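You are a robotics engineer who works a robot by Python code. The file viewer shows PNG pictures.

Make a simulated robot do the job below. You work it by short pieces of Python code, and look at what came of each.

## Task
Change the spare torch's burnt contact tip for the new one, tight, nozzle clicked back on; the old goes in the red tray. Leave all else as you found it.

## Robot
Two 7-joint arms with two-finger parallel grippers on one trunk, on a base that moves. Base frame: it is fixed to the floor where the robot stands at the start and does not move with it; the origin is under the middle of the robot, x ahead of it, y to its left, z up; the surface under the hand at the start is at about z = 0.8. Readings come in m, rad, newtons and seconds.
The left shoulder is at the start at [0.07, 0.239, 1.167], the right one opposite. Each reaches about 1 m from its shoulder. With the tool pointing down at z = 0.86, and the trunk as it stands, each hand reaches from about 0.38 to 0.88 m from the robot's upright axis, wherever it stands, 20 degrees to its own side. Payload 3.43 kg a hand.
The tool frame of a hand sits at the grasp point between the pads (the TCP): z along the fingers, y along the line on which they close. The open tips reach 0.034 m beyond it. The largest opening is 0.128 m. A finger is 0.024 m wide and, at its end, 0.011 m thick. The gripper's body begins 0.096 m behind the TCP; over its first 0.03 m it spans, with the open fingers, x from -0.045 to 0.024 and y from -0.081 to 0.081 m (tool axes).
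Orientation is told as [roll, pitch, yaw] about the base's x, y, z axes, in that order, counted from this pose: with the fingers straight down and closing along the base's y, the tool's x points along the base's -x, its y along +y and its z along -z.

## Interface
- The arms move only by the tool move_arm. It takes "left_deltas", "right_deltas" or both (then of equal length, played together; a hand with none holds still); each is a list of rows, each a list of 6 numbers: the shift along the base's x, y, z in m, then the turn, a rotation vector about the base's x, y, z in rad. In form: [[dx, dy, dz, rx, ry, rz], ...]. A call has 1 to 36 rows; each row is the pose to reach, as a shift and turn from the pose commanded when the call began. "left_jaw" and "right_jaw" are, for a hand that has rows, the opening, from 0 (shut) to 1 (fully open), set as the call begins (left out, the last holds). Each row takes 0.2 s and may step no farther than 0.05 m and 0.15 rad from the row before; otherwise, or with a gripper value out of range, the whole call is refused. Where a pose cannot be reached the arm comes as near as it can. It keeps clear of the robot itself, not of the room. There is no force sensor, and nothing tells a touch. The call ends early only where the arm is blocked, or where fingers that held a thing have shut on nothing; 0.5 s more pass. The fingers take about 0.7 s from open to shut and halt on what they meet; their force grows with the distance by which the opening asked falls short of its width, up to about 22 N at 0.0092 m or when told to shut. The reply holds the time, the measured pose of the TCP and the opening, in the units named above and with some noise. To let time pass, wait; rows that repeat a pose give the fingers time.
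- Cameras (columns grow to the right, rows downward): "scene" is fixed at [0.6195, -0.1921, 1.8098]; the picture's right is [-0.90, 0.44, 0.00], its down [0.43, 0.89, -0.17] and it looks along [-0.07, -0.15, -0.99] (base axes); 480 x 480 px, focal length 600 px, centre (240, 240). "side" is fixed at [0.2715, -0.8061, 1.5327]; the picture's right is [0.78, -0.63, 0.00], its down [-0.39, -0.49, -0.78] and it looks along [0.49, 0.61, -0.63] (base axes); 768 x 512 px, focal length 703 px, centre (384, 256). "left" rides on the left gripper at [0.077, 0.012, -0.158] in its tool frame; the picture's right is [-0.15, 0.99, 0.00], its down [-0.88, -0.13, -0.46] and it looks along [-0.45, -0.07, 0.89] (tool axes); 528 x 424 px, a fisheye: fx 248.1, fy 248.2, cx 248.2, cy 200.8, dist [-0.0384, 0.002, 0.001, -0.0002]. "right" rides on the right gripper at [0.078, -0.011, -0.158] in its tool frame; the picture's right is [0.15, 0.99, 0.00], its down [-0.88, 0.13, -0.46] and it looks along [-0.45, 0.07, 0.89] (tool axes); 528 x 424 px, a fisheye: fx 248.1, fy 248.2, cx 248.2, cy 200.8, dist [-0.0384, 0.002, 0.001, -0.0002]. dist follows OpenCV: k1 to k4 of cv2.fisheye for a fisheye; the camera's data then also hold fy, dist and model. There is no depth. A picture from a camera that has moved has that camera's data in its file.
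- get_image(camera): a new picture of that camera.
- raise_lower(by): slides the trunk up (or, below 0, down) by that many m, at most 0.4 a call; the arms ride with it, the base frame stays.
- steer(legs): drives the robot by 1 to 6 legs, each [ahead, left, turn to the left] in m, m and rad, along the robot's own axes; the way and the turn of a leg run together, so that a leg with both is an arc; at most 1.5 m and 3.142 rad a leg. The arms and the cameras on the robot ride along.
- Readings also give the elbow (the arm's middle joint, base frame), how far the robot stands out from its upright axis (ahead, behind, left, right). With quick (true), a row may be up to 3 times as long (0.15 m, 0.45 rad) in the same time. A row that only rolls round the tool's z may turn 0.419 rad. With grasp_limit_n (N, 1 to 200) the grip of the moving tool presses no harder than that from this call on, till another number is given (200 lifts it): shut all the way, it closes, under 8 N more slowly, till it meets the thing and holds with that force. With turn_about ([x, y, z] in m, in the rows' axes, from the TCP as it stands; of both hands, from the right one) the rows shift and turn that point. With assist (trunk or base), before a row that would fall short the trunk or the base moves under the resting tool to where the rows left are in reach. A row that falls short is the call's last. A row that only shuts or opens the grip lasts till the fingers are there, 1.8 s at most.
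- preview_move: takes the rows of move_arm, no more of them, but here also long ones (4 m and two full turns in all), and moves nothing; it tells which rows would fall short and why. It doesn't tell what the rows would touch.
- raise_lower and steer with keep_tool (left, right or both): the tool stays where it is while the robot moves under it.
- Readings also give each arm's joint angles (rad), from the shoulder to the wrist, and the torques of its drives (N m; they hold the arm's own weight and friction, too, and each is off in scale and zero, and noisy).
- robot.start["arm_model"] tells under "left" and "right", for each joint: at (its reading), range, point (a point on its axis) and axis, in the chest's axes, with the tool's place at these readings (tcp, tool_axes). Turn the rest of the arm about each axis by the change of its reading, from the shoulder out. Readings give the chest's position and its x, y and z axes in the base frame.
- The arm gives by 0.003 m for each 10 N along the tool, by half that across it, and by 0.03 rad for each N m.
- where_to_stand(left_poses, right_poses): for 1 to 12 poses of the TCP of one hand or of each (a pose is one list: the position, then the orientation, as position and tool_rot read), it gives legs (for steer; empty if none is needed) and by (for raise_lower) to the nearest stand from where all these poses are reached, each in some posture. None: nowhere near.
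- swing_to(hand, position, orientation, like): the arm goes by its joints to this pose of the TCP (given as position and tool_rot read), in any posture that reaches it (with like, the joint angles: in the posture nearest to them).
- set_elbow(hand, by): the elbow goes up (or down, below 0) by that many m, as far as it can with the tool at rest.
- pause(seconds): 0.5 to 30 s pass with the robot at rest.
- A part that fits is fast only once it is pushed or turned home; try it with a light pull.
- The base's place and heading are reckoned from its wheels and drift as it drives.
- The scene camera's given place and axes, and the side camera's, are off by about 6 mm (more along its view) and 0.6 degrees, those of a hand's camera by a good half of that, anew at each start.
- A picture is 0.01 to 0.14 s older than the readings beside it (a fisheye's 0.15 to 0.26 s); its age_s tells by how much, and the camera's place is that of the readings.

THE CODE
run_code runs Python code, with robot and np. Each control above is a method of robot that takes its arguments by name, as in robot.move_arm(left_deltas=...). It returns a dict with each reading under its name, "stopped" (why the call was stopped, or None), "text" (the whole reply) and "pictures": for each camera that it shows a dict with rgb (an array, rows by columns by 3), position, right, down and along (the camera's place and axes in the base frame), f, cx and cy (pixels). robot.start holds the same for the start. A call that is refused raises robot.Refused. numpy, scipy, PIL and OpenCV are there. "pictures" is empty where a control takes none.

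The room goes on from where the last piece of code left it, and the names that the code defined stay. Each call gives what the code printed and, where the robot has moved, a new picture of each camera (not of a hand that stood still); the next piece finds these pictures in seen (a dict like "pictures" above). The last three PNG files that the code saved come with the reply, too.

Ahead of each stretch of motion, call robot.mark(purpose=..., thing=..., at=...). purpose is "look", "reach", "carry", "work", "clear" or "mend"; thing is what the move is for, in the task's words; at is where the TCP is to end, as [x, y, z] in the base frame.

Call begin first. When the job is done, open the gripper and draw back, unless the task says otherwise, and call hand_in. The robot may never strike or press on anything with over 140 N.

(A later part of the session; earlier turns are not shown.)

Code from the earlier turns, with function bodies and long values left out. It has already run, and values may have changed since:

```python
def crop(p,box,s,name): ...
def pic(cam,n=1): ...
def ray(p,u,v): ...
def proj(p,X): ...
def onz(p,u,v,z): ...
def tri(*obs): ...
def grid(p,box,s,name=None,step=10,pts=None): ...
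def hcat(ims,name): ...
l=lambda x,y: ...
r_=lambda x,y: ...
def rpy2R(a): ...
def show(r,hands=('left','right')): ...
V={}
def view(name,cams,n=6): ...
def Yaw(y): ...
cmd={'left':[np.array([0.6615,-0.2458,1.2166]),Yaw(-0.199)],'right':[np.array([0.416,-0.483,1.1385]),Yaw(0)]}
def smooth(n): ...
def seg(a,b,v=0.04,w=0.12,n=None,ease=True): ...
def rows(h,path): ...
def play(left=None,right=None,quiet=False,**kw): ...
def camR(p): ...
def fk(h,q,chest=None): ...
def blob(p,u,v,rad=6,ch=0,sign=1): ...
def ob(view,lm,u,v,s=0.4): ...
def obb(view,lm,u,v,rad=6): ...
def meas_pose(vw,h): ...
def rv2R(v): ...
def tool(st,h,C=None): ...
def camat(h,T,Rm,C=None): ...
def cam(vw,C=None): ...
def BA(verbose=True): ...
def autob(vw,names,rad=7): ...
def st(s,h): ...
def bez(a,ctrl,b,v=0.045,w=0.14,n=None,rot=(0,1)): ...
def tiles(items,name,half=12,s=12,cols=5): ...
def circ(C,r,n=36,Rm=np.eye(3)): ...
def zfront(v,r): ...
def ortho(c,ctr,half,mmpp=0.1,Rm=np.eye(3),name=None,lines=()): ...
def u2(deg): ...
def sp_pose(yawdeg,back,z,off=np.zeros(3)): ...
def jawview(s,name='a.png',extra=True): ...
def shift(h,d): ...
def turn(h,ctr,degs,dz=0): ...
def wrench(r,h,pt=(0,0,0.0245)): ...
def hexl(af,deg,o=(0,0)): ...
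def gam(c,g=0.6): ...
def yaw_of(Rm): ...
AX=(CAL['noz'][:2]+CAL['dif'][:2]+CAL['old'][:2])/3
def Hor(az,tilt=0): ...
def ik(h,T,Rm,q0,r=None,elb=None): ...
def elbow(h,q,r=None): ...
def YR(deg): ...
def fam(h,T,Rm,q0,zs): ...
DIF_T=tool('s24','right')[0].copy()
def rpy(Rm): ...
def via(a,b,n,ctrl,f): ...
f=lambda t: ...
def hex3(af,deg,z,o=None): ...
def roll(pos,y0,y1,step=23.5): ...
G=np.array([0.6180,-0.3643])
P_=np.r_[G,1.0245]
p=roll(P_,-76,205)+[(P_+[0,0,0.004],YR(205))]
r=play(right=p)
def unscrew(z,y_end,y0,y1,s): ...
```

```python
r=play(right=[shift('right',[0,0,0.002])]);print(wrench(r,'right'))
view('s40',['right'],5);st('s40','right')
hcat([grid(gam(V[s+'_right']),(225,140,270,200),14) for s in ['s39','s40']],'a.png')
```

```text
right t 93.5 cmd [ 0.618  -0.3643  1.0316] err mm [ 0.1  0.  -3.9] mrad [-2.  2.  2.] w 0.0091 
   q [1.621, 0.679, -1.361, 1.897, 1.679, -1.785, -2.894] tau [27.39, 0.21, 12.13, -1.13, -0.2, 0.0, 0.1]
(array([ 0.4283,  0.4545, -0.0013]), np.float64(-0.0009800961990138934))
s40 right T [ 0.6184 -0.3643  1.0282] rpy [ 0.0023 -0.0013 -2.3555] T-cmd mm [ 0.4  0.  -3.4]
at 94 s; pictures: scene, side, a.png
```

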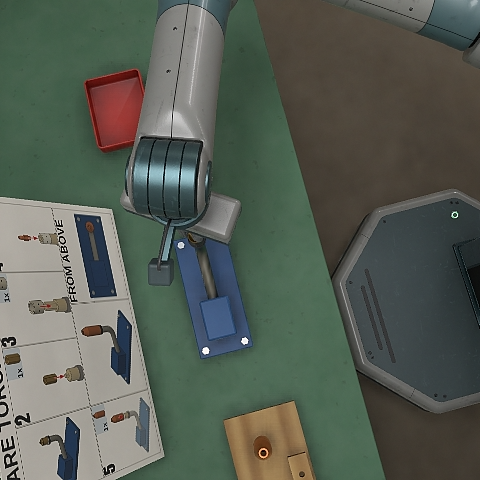

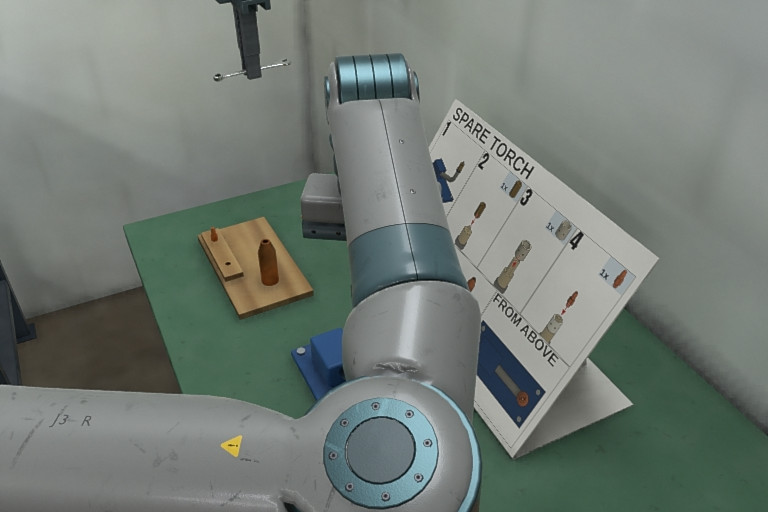

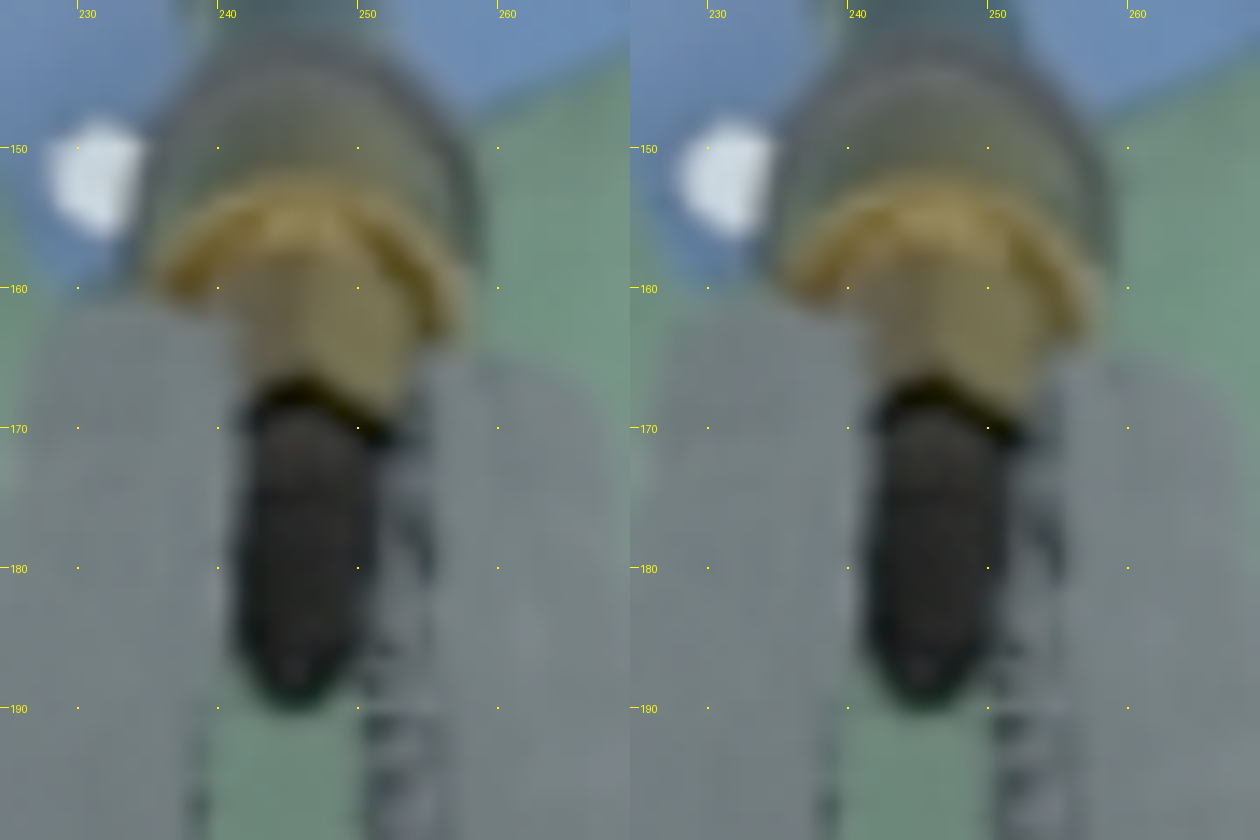

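```python
unscrew(1.0265,225,-75,225,'s41')
hcat([grid(gam(V[s+'_right']),(225,140,270,200),14) for s in ['s40','s41']],'a.png')
```

```text
right t 97.1 cmd [ 0.618  -0.3643  1.0265] err mm [ 0.7 -0.1  0.6] mrad [-3.  3.  5.] w 0.022 
   q [1.799, 0.693, -1.616, 1.897, 1.765, -1.611, 2.311] tau [23.11, 0.24, 8.1, -1.46, -0.07, -0.1, 0.16]
right t 97.7 cmd [ 0.618  -0.3643  1.0265] err mm [1.  0.  0.9] mrad [-4.  5.  5.] w 0.0088 
   q [1.799, 0.691, -1.616, 1.895, 1.765, -1.611, 2.313] tau [22.08, 0.09, 7.78, -1.0, 0.03, -0.35, 0.14]
right t 101.0 cmd [ 0.618  -0.3643  1.0305] err mm [ 0.2 -0.7 -3. ] mrad [0. 2. 4.] w 0.0088 
   q [1.627, 0.681, -1.37, 1.894, 1.686, -1.78, -2.899] tau [24.35, 0.86, 10.53, -1.25, -0.29, -0.06, 0.08]
(array([0.6284, 0.0655, 0.0188]), np.float64(0.01942463058963791))
s41 right T [ 0.6179 -0.3644  1.0275] rpy [ 0.0001 -0.0017 -2.3531] T-cmd mm [-0.1 -0.1 -3. ]
at 101 s; pictures: scene, side, a.png
```

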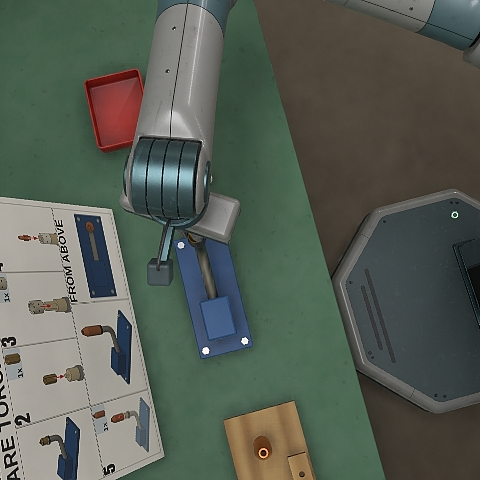

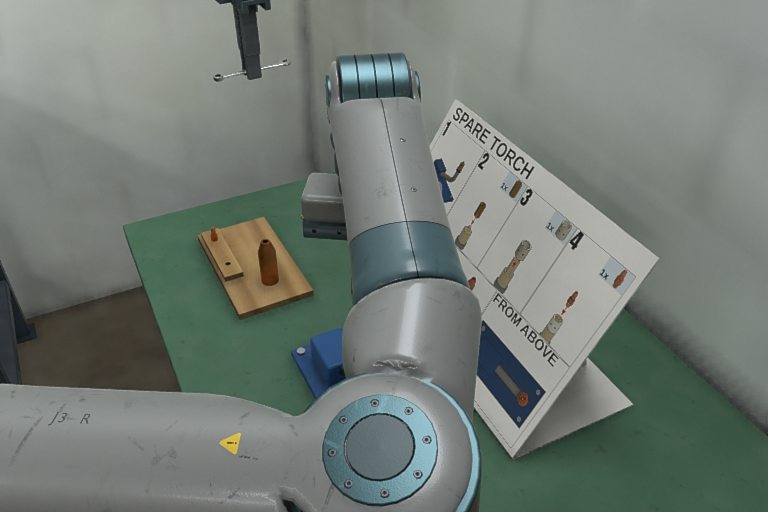

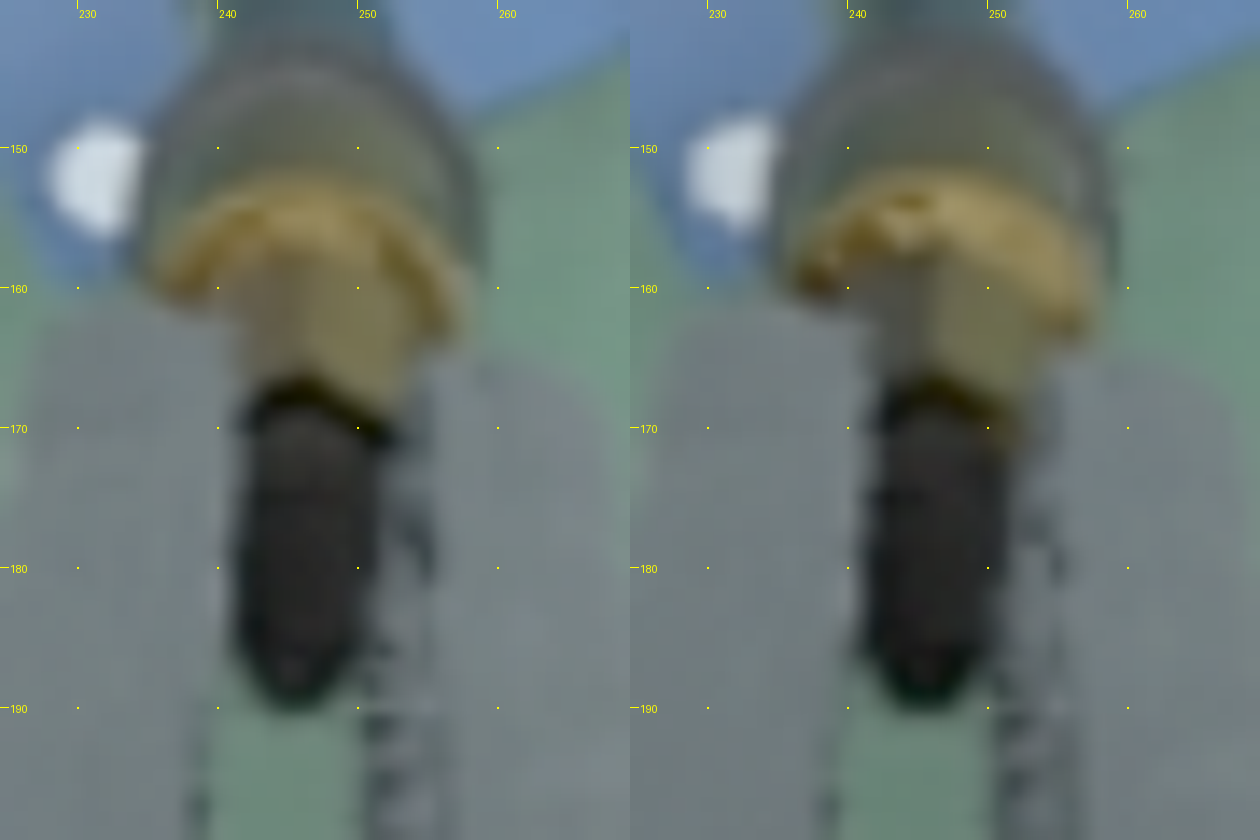

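```python
r=play(right=[shift('right',[0,0,0.0015])]);print(wrench(r,'right'))
view('s42',['right'],5);st('s42','right')
hcat([grid(gam(V[s+'_right']),(225,140,270,200),14) for s in ['s41','s42']],'a.png')
```

```text
right t 101.4 cmd [ 0.618  -0.3643  1.032 ] err mm [ 0.3 -0.8 -4.5] mrad [2. 4. 4.] w 0.0088 
   q [1.627, 0.681, -1.37, 1.894, 1.686, -1.78, -2.899] tau [27.18, 1.75, 11.88, -1.35, -0.21, -0.32, 0.16]
(array([-0.2083, -0.596 , -0.0612]), np.float64(-0.061771423494425895))
s42 right T [ 0.618  -0.3644  1.0275] rpy [-0.0011 -0.0017 -2.3534] T-cmd mm [ 0.  -0.1 -4.5]
at 101 s; pictures: scene, side, a.png
```

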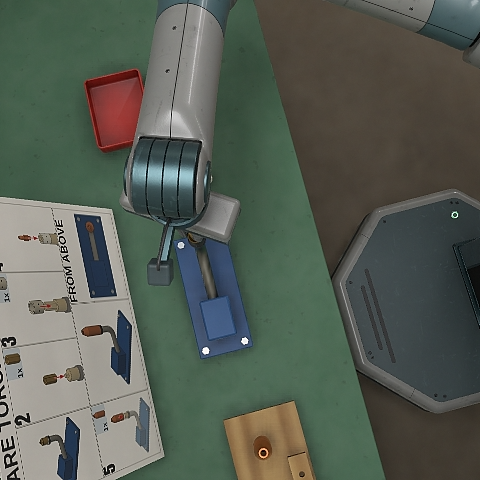

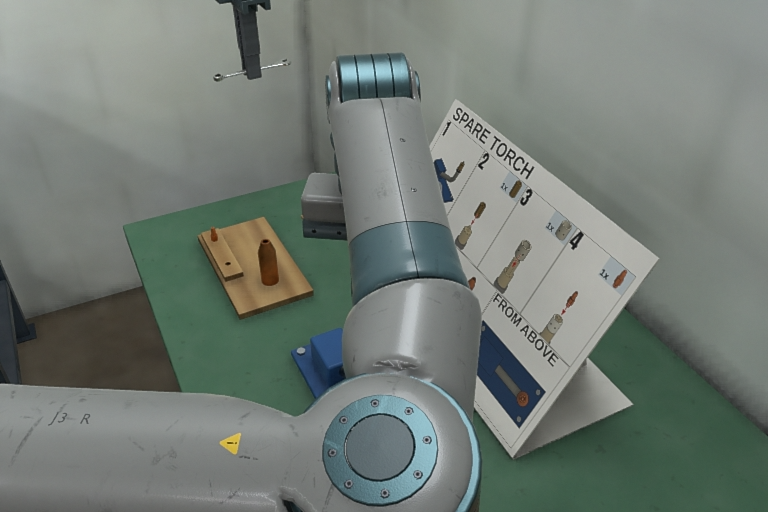

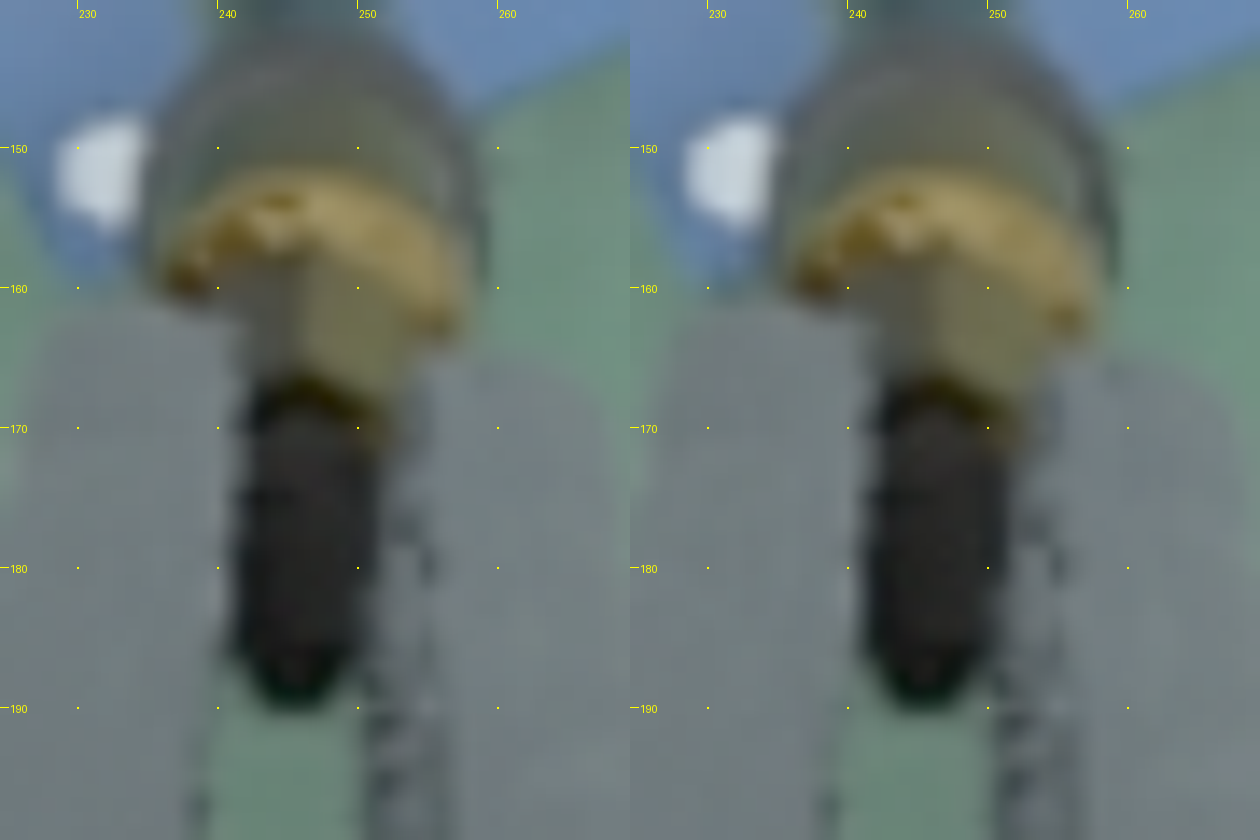

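```python
def unscrew(z,y_end,y0,y1,s,look=False):
    P_=np.r_[G,z]
    r=play(right=[(P_,YR(y_end))]*2+roll(P_,y_end,y0),right_jaw=0.17)
    if look: view(s+'o',['right'],5);st(s+'o','right')
    r=play(right=[(P_,YR(y0))],right_jaw=0)
    P2=P_+[0,0,0.004]
    r=play(right=[(P2,YR(y0))]+roll(P2,y0,y1));print(wrench(r,'right'))
    view(s,['right'],5);st(s,'right')
unscrew(1.0268,225,-75,225,'s43',True)
hcat([grid(gam(V[s+'_right']),(228,140,264,200),11) for s in ['s37','s43o','s42','s43']],'a.png')
```

```text
right t 105.0 cmd [ 0.618  -0.3643  1.0268] err mm [0.5 0.6 0.8] mrad [ 1.  3. -2.] w 0.0218 
   q [1.803, 0.691, -1.618, 1.897, 1.766, -1.609, 2.318] tau [22.2, -1.02, 8.17, -1.8, -0.11, -0.27, 0.11]
s43o right T [ 0.6174 -0.3637  1.0273] rpy [-0.0003 -0.0019 -1.3116] T-cmd mm [-0.6  0.6  0.5]
right t 105.6 cmd [ 0.618  -0.3643  1.0268] err mm [0.9 0.7 1.1] mrad [ 0.  5. -2.] w 0.0089 
   q [1.803, 0.689, -1.618, 1.895, 1.768, -1.611, 2.318] tau [22.06, -0.13, 8.13, -1.77, -0.02, -0.11, 0.14]
right t 109.0 cmd [ 0.618  -0.3643  1.0308] err mm [-0.4 -0.8  0.7] mrad [-3.  2.  1.] w 0.0089 
   q [1.614, 0.677, -1.346, 1.894, 1.679, -1.799, -2.892] tau [22.71, 0.78, 9.05, -1.2, -0.12, -0.18, 0.19]
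(array([-0.262 ,  0.0631, -0.0913]), np.float64(-0.09156226416300248))
s43 right T [ 0.6176 -0.3647  1.0317] rpy [ 0.0031 -0.0008 -2.3558] T-cmd mm [-0.4 -0.4  0.9]
at 109 s; pictures: scene, right, side, a.png
```

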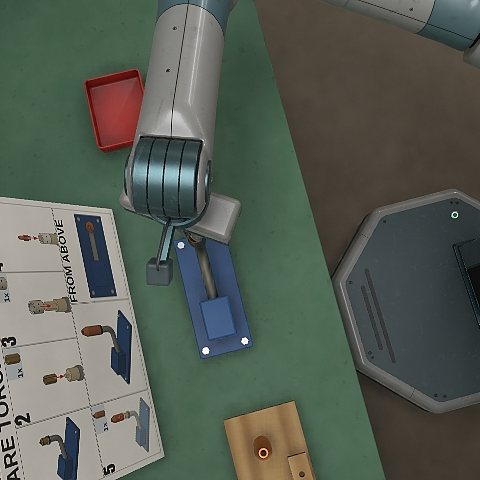

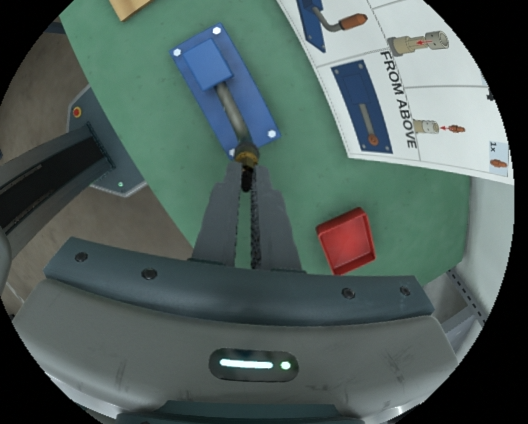

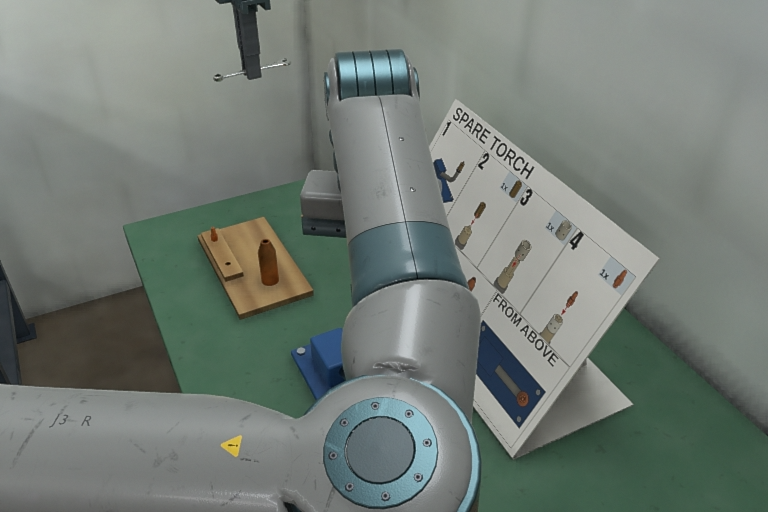

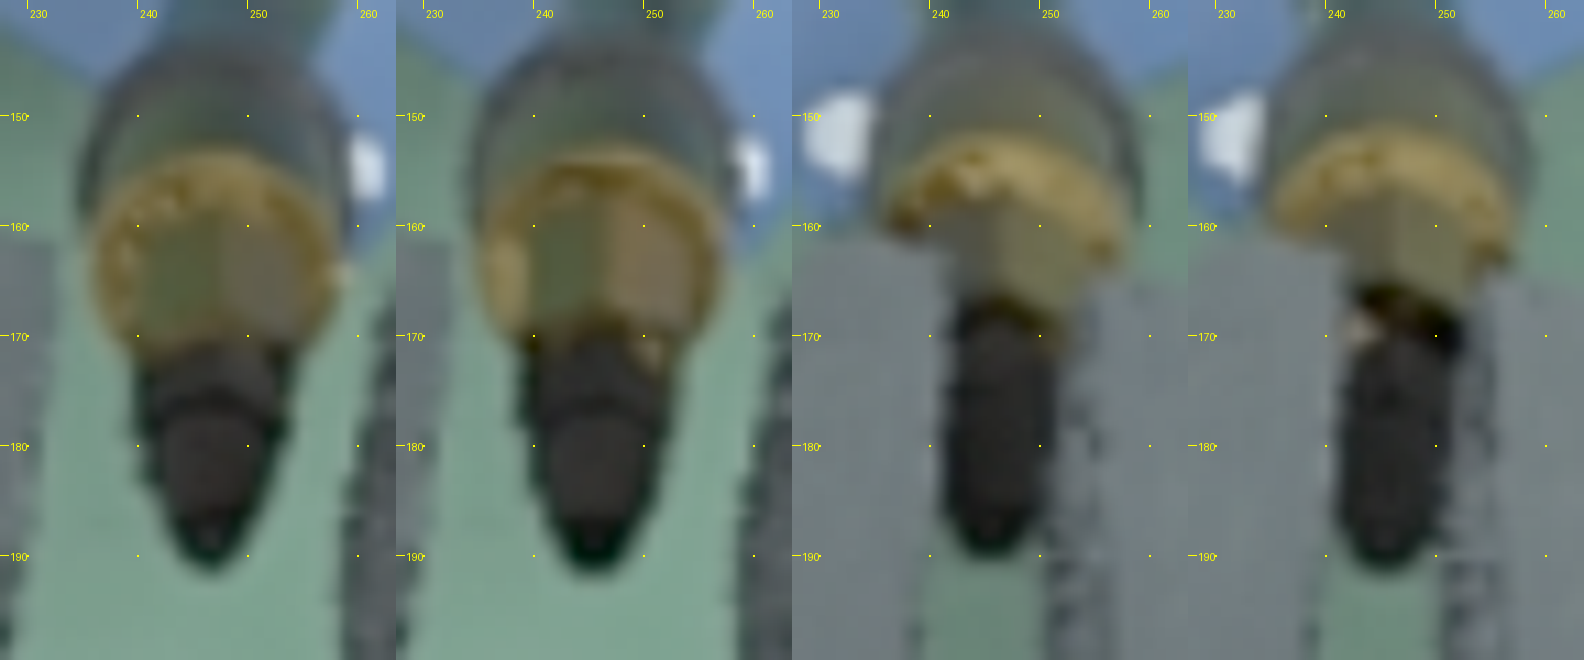

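```python
cs_=cam('s33_scene');TRAY=np.mean([onz(cs_,u,v,0.828) for u,v in [(83,80),(139,68),(157,140),(98,153)]],0);print(TRAY)
robot.mark(purpose='carry',thing='burnt contact tip',at=[TRAY[0],TRAY[1],0.85])
r=play(right=[(np.r_[G,z],YR(225)) for z in (1.035,1.043,1.058)])
view('s44',['right'],6);st('s44','right')
p=bez(cmd['right'],[[TRAY[0],TRAY[1]+0.02,1.07]],(np.r_[TRAY[:2],0.851],YR(105)),w=0.145)
print(len(p),robot.preview_move(right_deltas=rows('right',p))['text'])
hcat([grid(gam(V[s+'_right']),(225,135,270,200),13) for s in ['s43','s44']],'a.png')
```

```text
[ 0.6419 -0.6491  0.828 ]
right t 110.2 cmd [ 0.618  -0.3643  1.058 ] err mm [-1.   1.5  0.2] mrad [-3.  2.  1.] w 0.0089 
   q [1.667, 0.67, -1.342, 1.874, 1.724, -1.82, -2.894] tau [23.24, -0.2, 8.59, -1.71, -0.1, -0.19, 0.15]
s44 right T [ 0.6171 -0.3635  1.0589] rpy [ 0.0028 -0.0017 -2.3564] T-cmd mm [-0.9  0.8  0.9]
21 every row is in reach
at 110 s; pictures: scene, right, side, a.png
```

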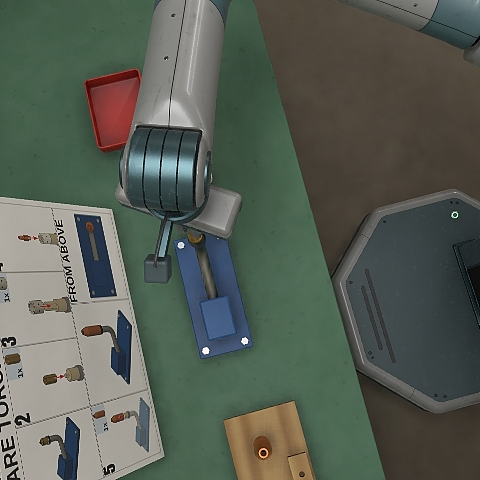

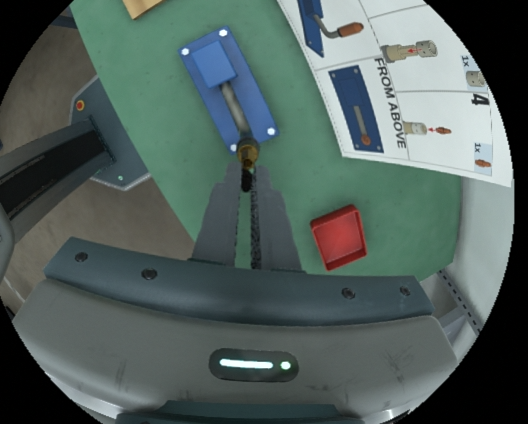

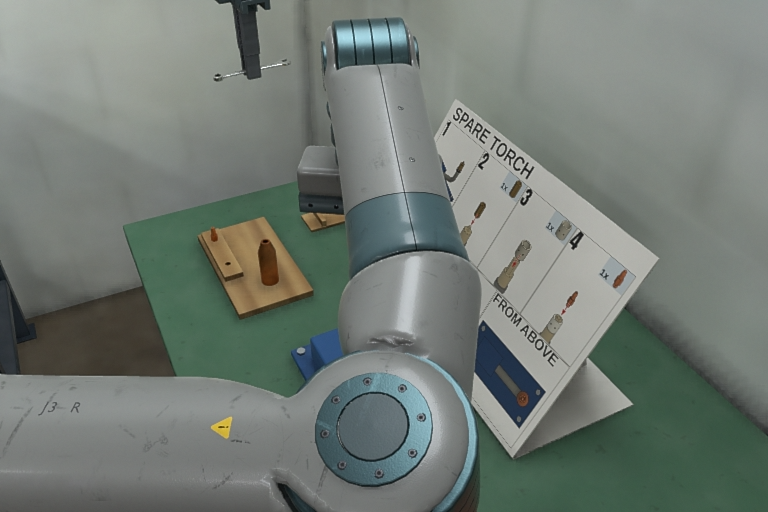

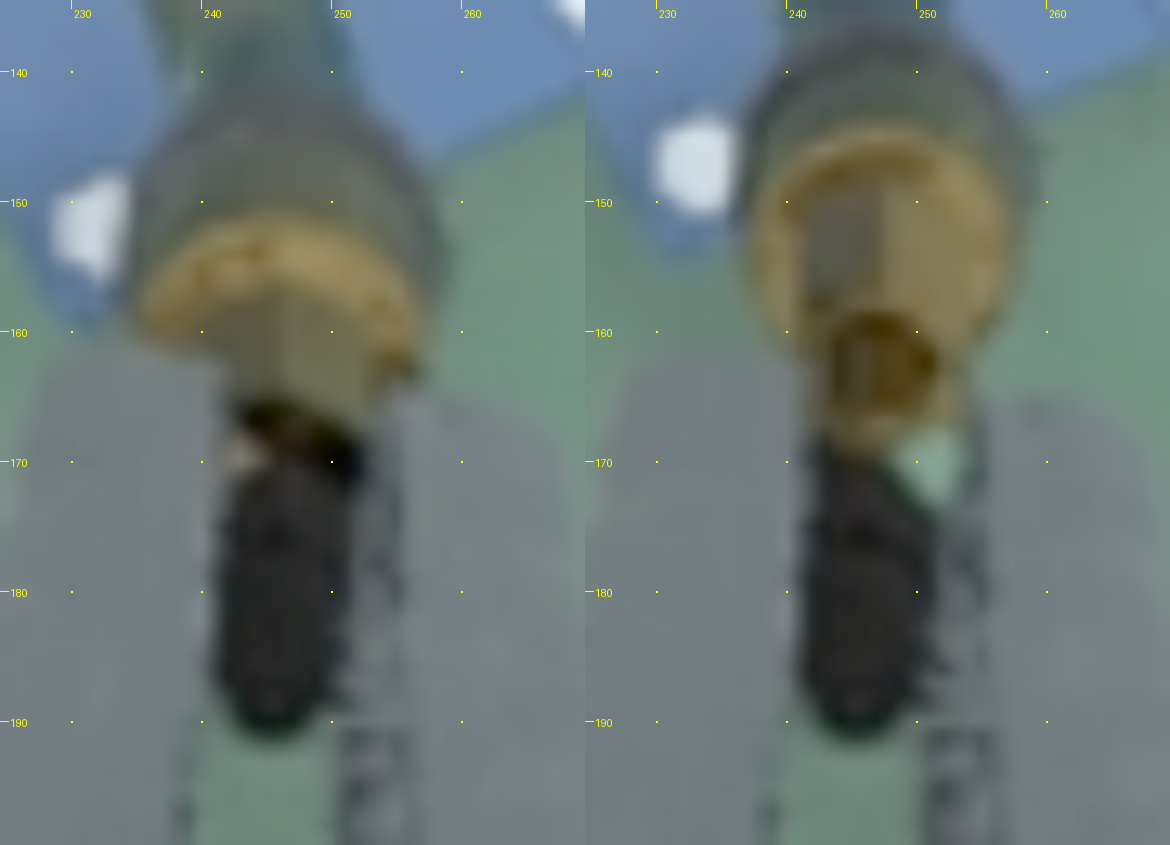

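```python
r=play(right=p);print(r['right_elbow'])
view('s45',['right','side','scene'],6);st('s45','right')
hcat([grid(gam(V['s45_right']),(225,140,270,200),12),grid(gam(V['s45_side']),(355,315,390,375),12),ortho(cam('s45_scene'),[*AX,0.9868],0.012,0.05,lines=[hexl(12.7,47)])],'a.png')
```

```text
right t 115.6 cmd [ 0.6419 -0.6491  0.851 ] err mm [-1.4 -2.  -0.2] mrad [3. 3. 0.] w 0.0089 
   q [1.391, 0.993, -1.499, 1.454, 1.48, -1.478, -1.569] tau [21.59, 3.62, 9.02, 0.58, -0.2, -0.25, 0.14]
[0.304, -0.7067, 1.123]
s45 right T [ 0.6401 -0.6501  0.8507] rpy [-0.0006 -0.001   1.8319] T-cmd mm [-1.7 -0.9 -0.3]
at 116 s; pictures: scene, right, side, a.png
```

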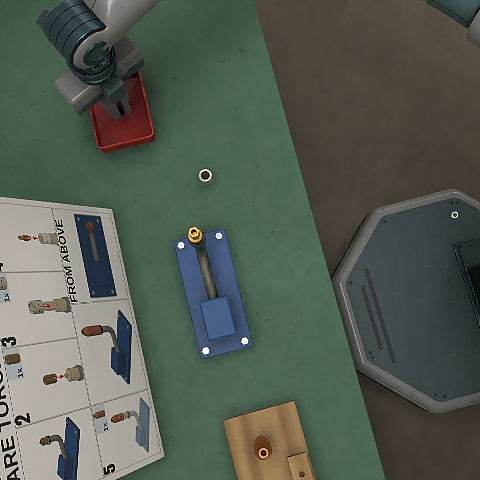

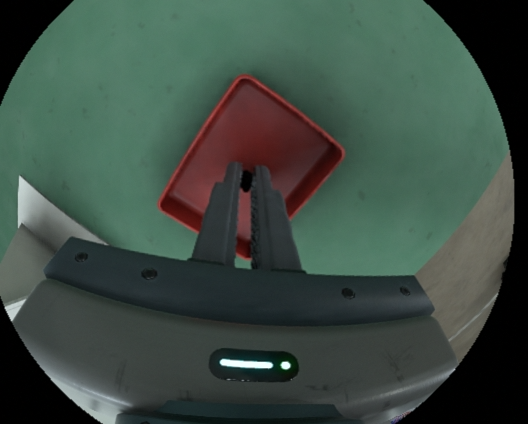

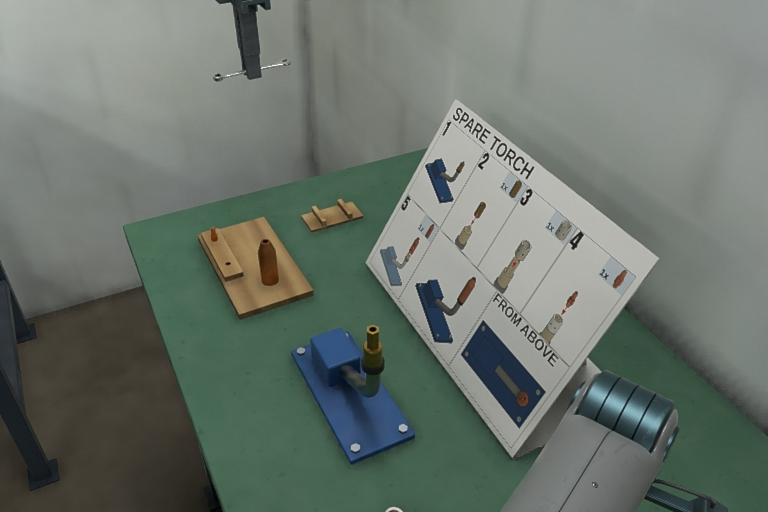

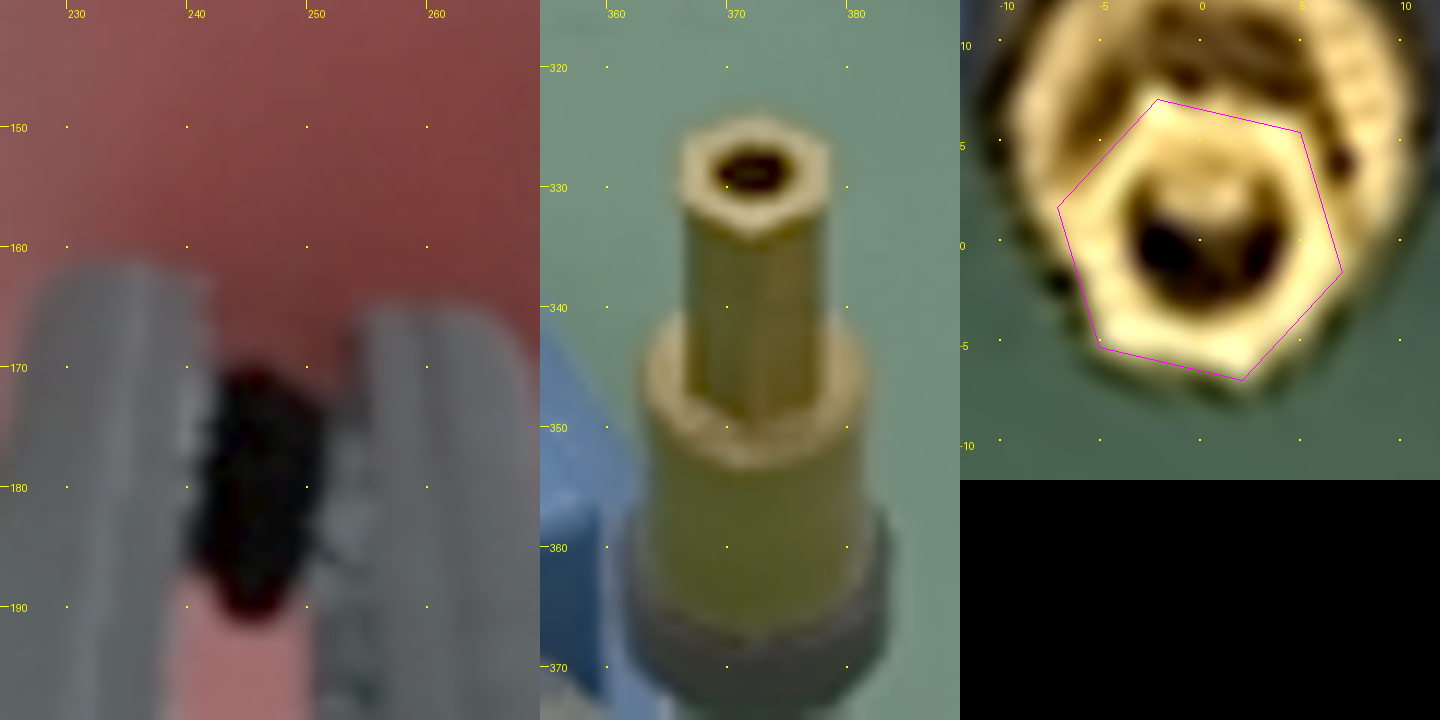

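```python
robot.mark(purpose='clear',thing='burnt contact tip',at=[TRAY[0],TRAY[1],0.88])
r=play(right=[shift('right',[0,0,-0.002])]*2,right_jaw=0.3)
D=onz(cam('s45_scene'),*blob(V['s45_scene'],205,175,9),0.824);print(D,DIF_T)
D2=(D[:2]+DIF_T[:2])/2
robot.mark(purpose='reach',thing='diffuser',at=[*D2,0.841])
a=shift('right',[0,0,0.028])
p=[a]+bez(a,[a[0]+[0,0,0.05],[*D2,0.95]],(np.r_[D2,0.846],YR(47)))+[(np.r_[D2,0.841],YR(47))]
r=play(right=p)
view('s46',['right','scene'],5);st('s46','right')
hcat([grid(gam(V['s24_right']),(215,140,280,215),8),grid(gam(V['s46_right']),(215,140,280,215),8),grid(V['s46_scene'],(80,65,160,155),6)],'a.png')
```

```text
right t 116.2 cmd [ 0.6419 -0.6491  0.849 ] err mm [-0.5  0.3  0.8] mrad [3. 4. 0.] w 0.038 
   q [1.389, 0.99, -1.499, 1.452, 1.48, -1.477, -1.567] tau [20.68, 4.32, 8.73, 1.01, -0.24, -0.1, 0.1]
[ 0.5579 -0.4789  0.824 ] [ 0.5561 -0.4792  0.8396]
right t 119.3 cmd [ 0.557  -0.4791  0.841 ] err mm [-0.7  0.9  0.1] mrad [-4.  4.  3.] w 0.038 
   q [1.346, 0.99, -1.524, 2.021, 1.391, -1.499, 0.016] tau [17.55, 3.66, 8.27, 1.13, -0.22, -0.11, 0.15]
s46 right T [ 0.5558 -0.4779  0.8417] rpy [-0.0029  0.0039  0.8219] T-cmd mm [-1.2  1.2  0.7]
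at 119 s; pictures: scene, right, side, a.png
```

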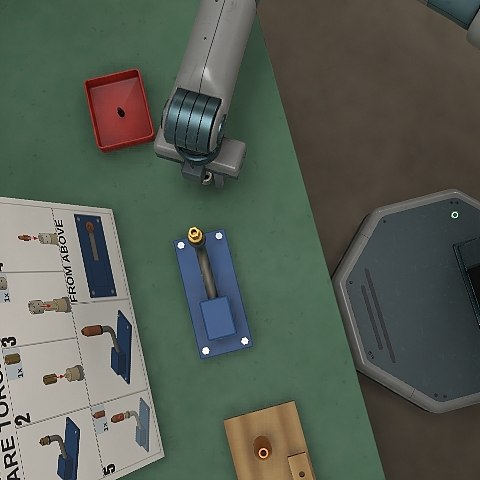

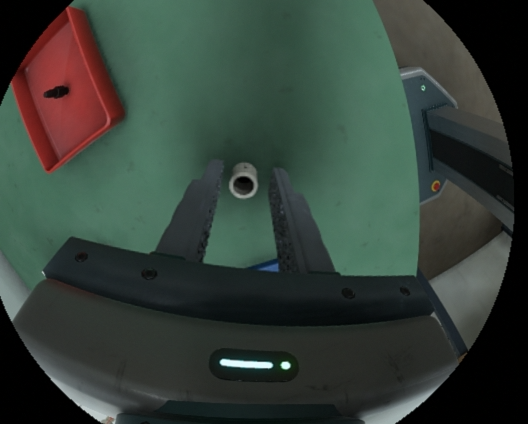

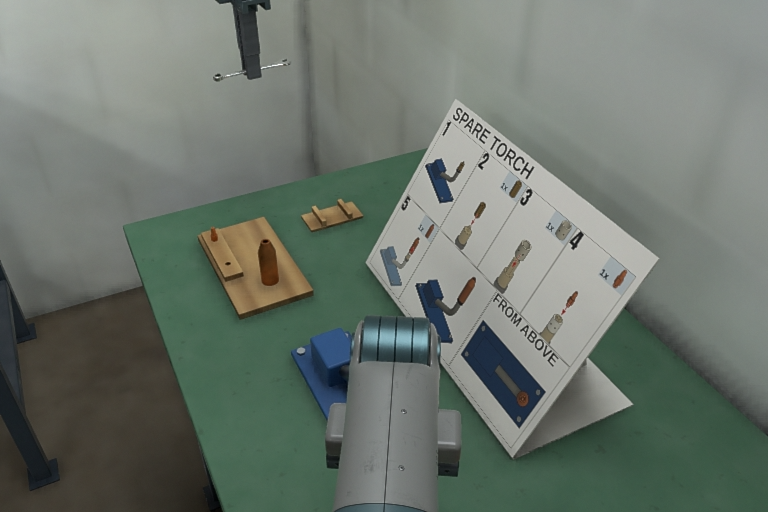

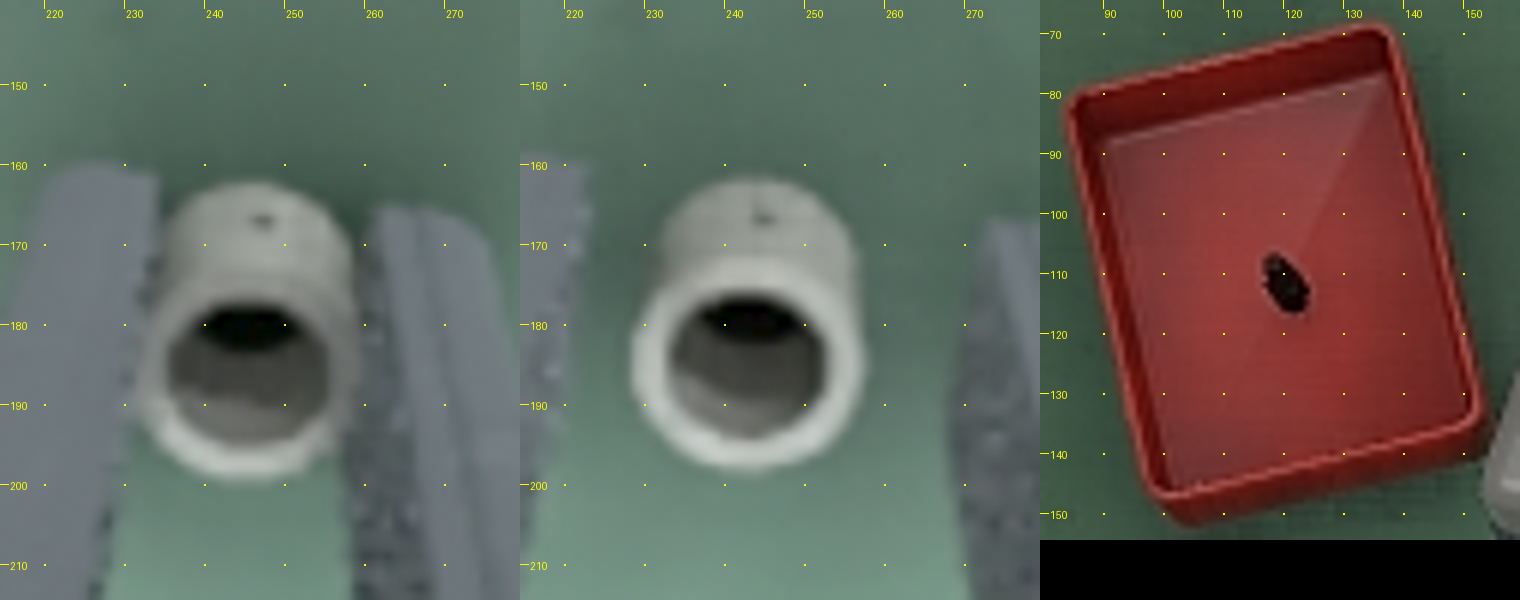

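```python
r=play(right=[shift('right',[0.0013,-0.0012,-0.0012])]*2,right_jaw=0,grasp_limit_n=12)
robot.mark(purpose='carry',thing='diffuser',at=[*AX,1.0])
a=shift('right',[0,0,0.012]);tg=(np.r_[G,1.031],YR(47))
p=[a]+bez(a,[a[0]+[0,0,0.22],[*G,1.11]],(np.r_[G,1.036],YR(47)))+[tg]
print([np.r_[np.linalg.norm(x[0][:2]-AX),x[0][2]-0.041].round(3).tolist() for x in p])
r=play(right=p)
view('s47',['right'],8);autob('s47_right',['b1','b2']);BA(False);st('s47','right')
c=cam('s47_right')
hcat([grid(gam(V['s47_right']),(225,140,270,205),12),grid(gam(c),(225,140,270,205),12,pts=proj(c,np.r_[hex3(12.7,47,.9868),circ([*AX,.9595],.0105)])),grid(gam(V['s22_right']),(225,140,270,205),12,pts=proj(cam('s22_right'),np.r_[hex3(12.7,47,.9868),circ([*AX,.9595],.0105)]))],'a.png')
```

```text
right t 120.3 cmd [ 0.5583 -0.4803  0.8398] err mm [-1.   0.7  1.2] mrad [1. 2. 3.] w 0.0204 
   q [1.344, 0.991, -1.52, 2.011, 1.398, -1.497, 0.003] tau [19.73, 4.05, 7.69, 1.57, -0.3, -0.26, 0.14]
[[0.131, 0.811], [0.13, 0.824], [0.129, 0.849], [0.125, 0.883], [0.117, 0.922], [0.102, 0.962], [0.08, 0.998], [0.049, 1.024], [0.017, 1.027], [0.002, 1.008], [0.0, 0.995], [0.0, 0.99]]
right t 124.0 cmd [ 0.618  -0.3643  1.031 ] err mm [0.3 1.2 1.8] mrad [2. 3. 3.] w 0.0203 
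   q [1.71, 0.689, -1.475, 1.892, 1.731, -1.709, 0.199] tau [22.52, 1.11, 8.72, -0.97, -0.18, -0.24, 0.05]
s47 right T [ 0.6178 -0.3636  1.0328] rpy [ 0.0009 -0.0006  0.8213] T-cmd mm [-0.2  0.7  1.8]
at 124 s; pictures: scene, right, side, a.png
```

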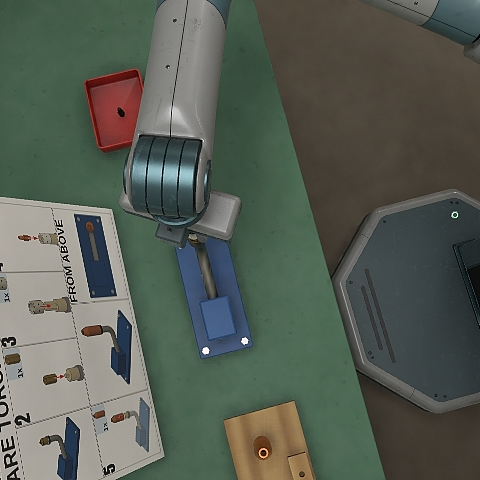

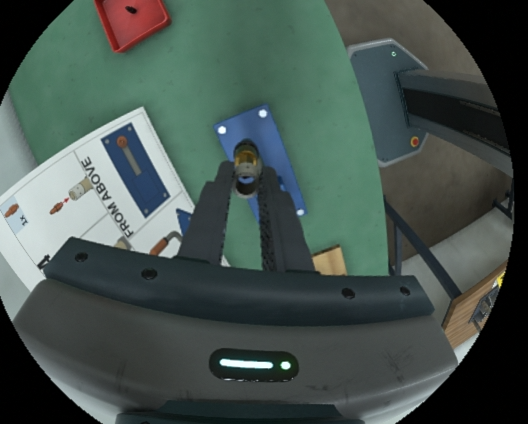

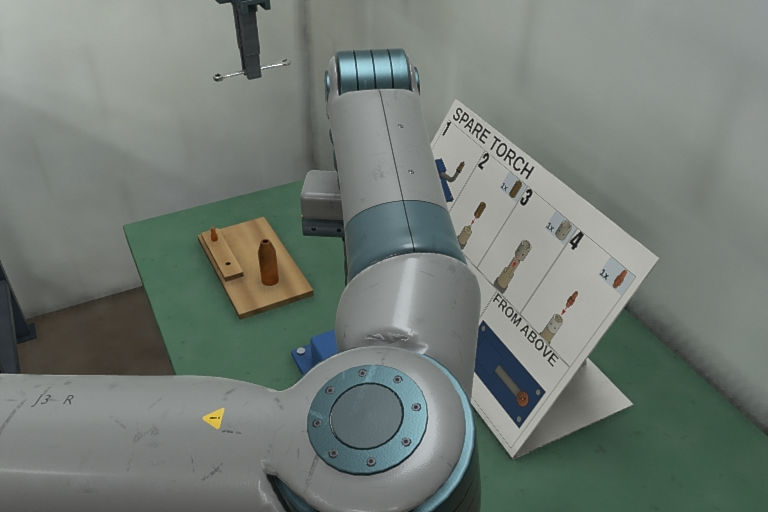

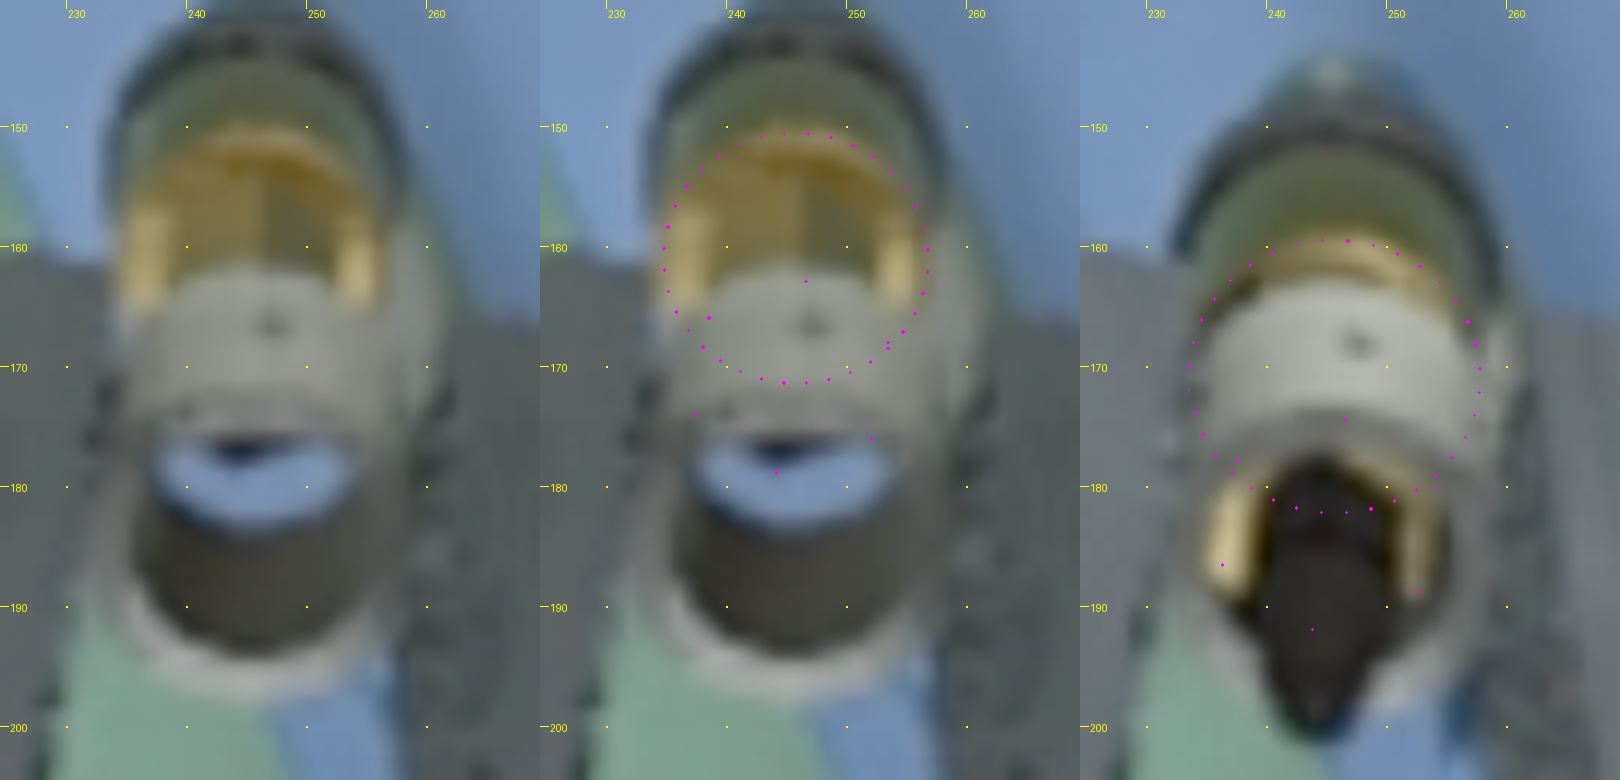

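```python
T,Rm=tool('s47','right');ex=Rm[:,0]
for dz in (0.040,0.041):
    zb=T[2]-dz
    A=onz(c,246.5,161.6,zb)-ex*0.0108;B=onz(c,245.1,183.8,zb)+ex*0.0078;Ct=onz(c,245.2,185.0,zb+0.024)
    Hh_=onz(c,*(proj(c,[*AX,.9868])+[-0.4,-0.5]),.9868)
    print(dz,[((X-Hh_)@Rm)[:2]*1e3 for X in (A,B,Ct)],(Hh_-T)@Rm*1e3)
```

```text
0.04 [array([-0.753 , -0.1272]), array([-1.7814,  1.5128]), array([-0.3071,  0.6503])] [ 0.7297 -0.663  46.0265]
0.041 [array([-1.0765, -0.0911]), array([-2.2072,  1.5574]), array([-0.7385,  0.6962])] [ 0.7297 -0.663  46.0265]
at 124 s; pictures: none, as the robot has not moved
```

```python
Gd=G+[-0.0001,-0.001]
r=play(right=[(np.r_[Gd,z],YR(47)) for z in (1.029,1.027,1.025,1.023,1.021)]);print(wrench(r,'right'))
view('s48',['right'],5);st('s48','right')
hcat([grid(gam(V[s+'_right']),(225,140,270,205),12) for s in ['s47','s48']],'a.png')
```

```text
right t 125.4 cmd [ 0.6179 -0.3653  1.021 ] err mm [-1.  -1.9  4.7] mrad [2. 3. 3.] w 0.0204 
   q [1.698, 0.695, -1.478, 1.894, 1.719, -1.702, 0.195] tau [17.74, -0.61, 5.73, -1.65, -0.56, 0.51, 0.07]
(array([2.6649, 1.3676, 0.0288]), np.float64(0.036153545951002584))
s48 right T [ 0.6169 -0.3668  1.0256] rpy [0.0007 0.0001 0.8215] T-cmd mm [-1.  -1.5  4.6]
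at 125 s; pictures: scene, right, side, a.png
```

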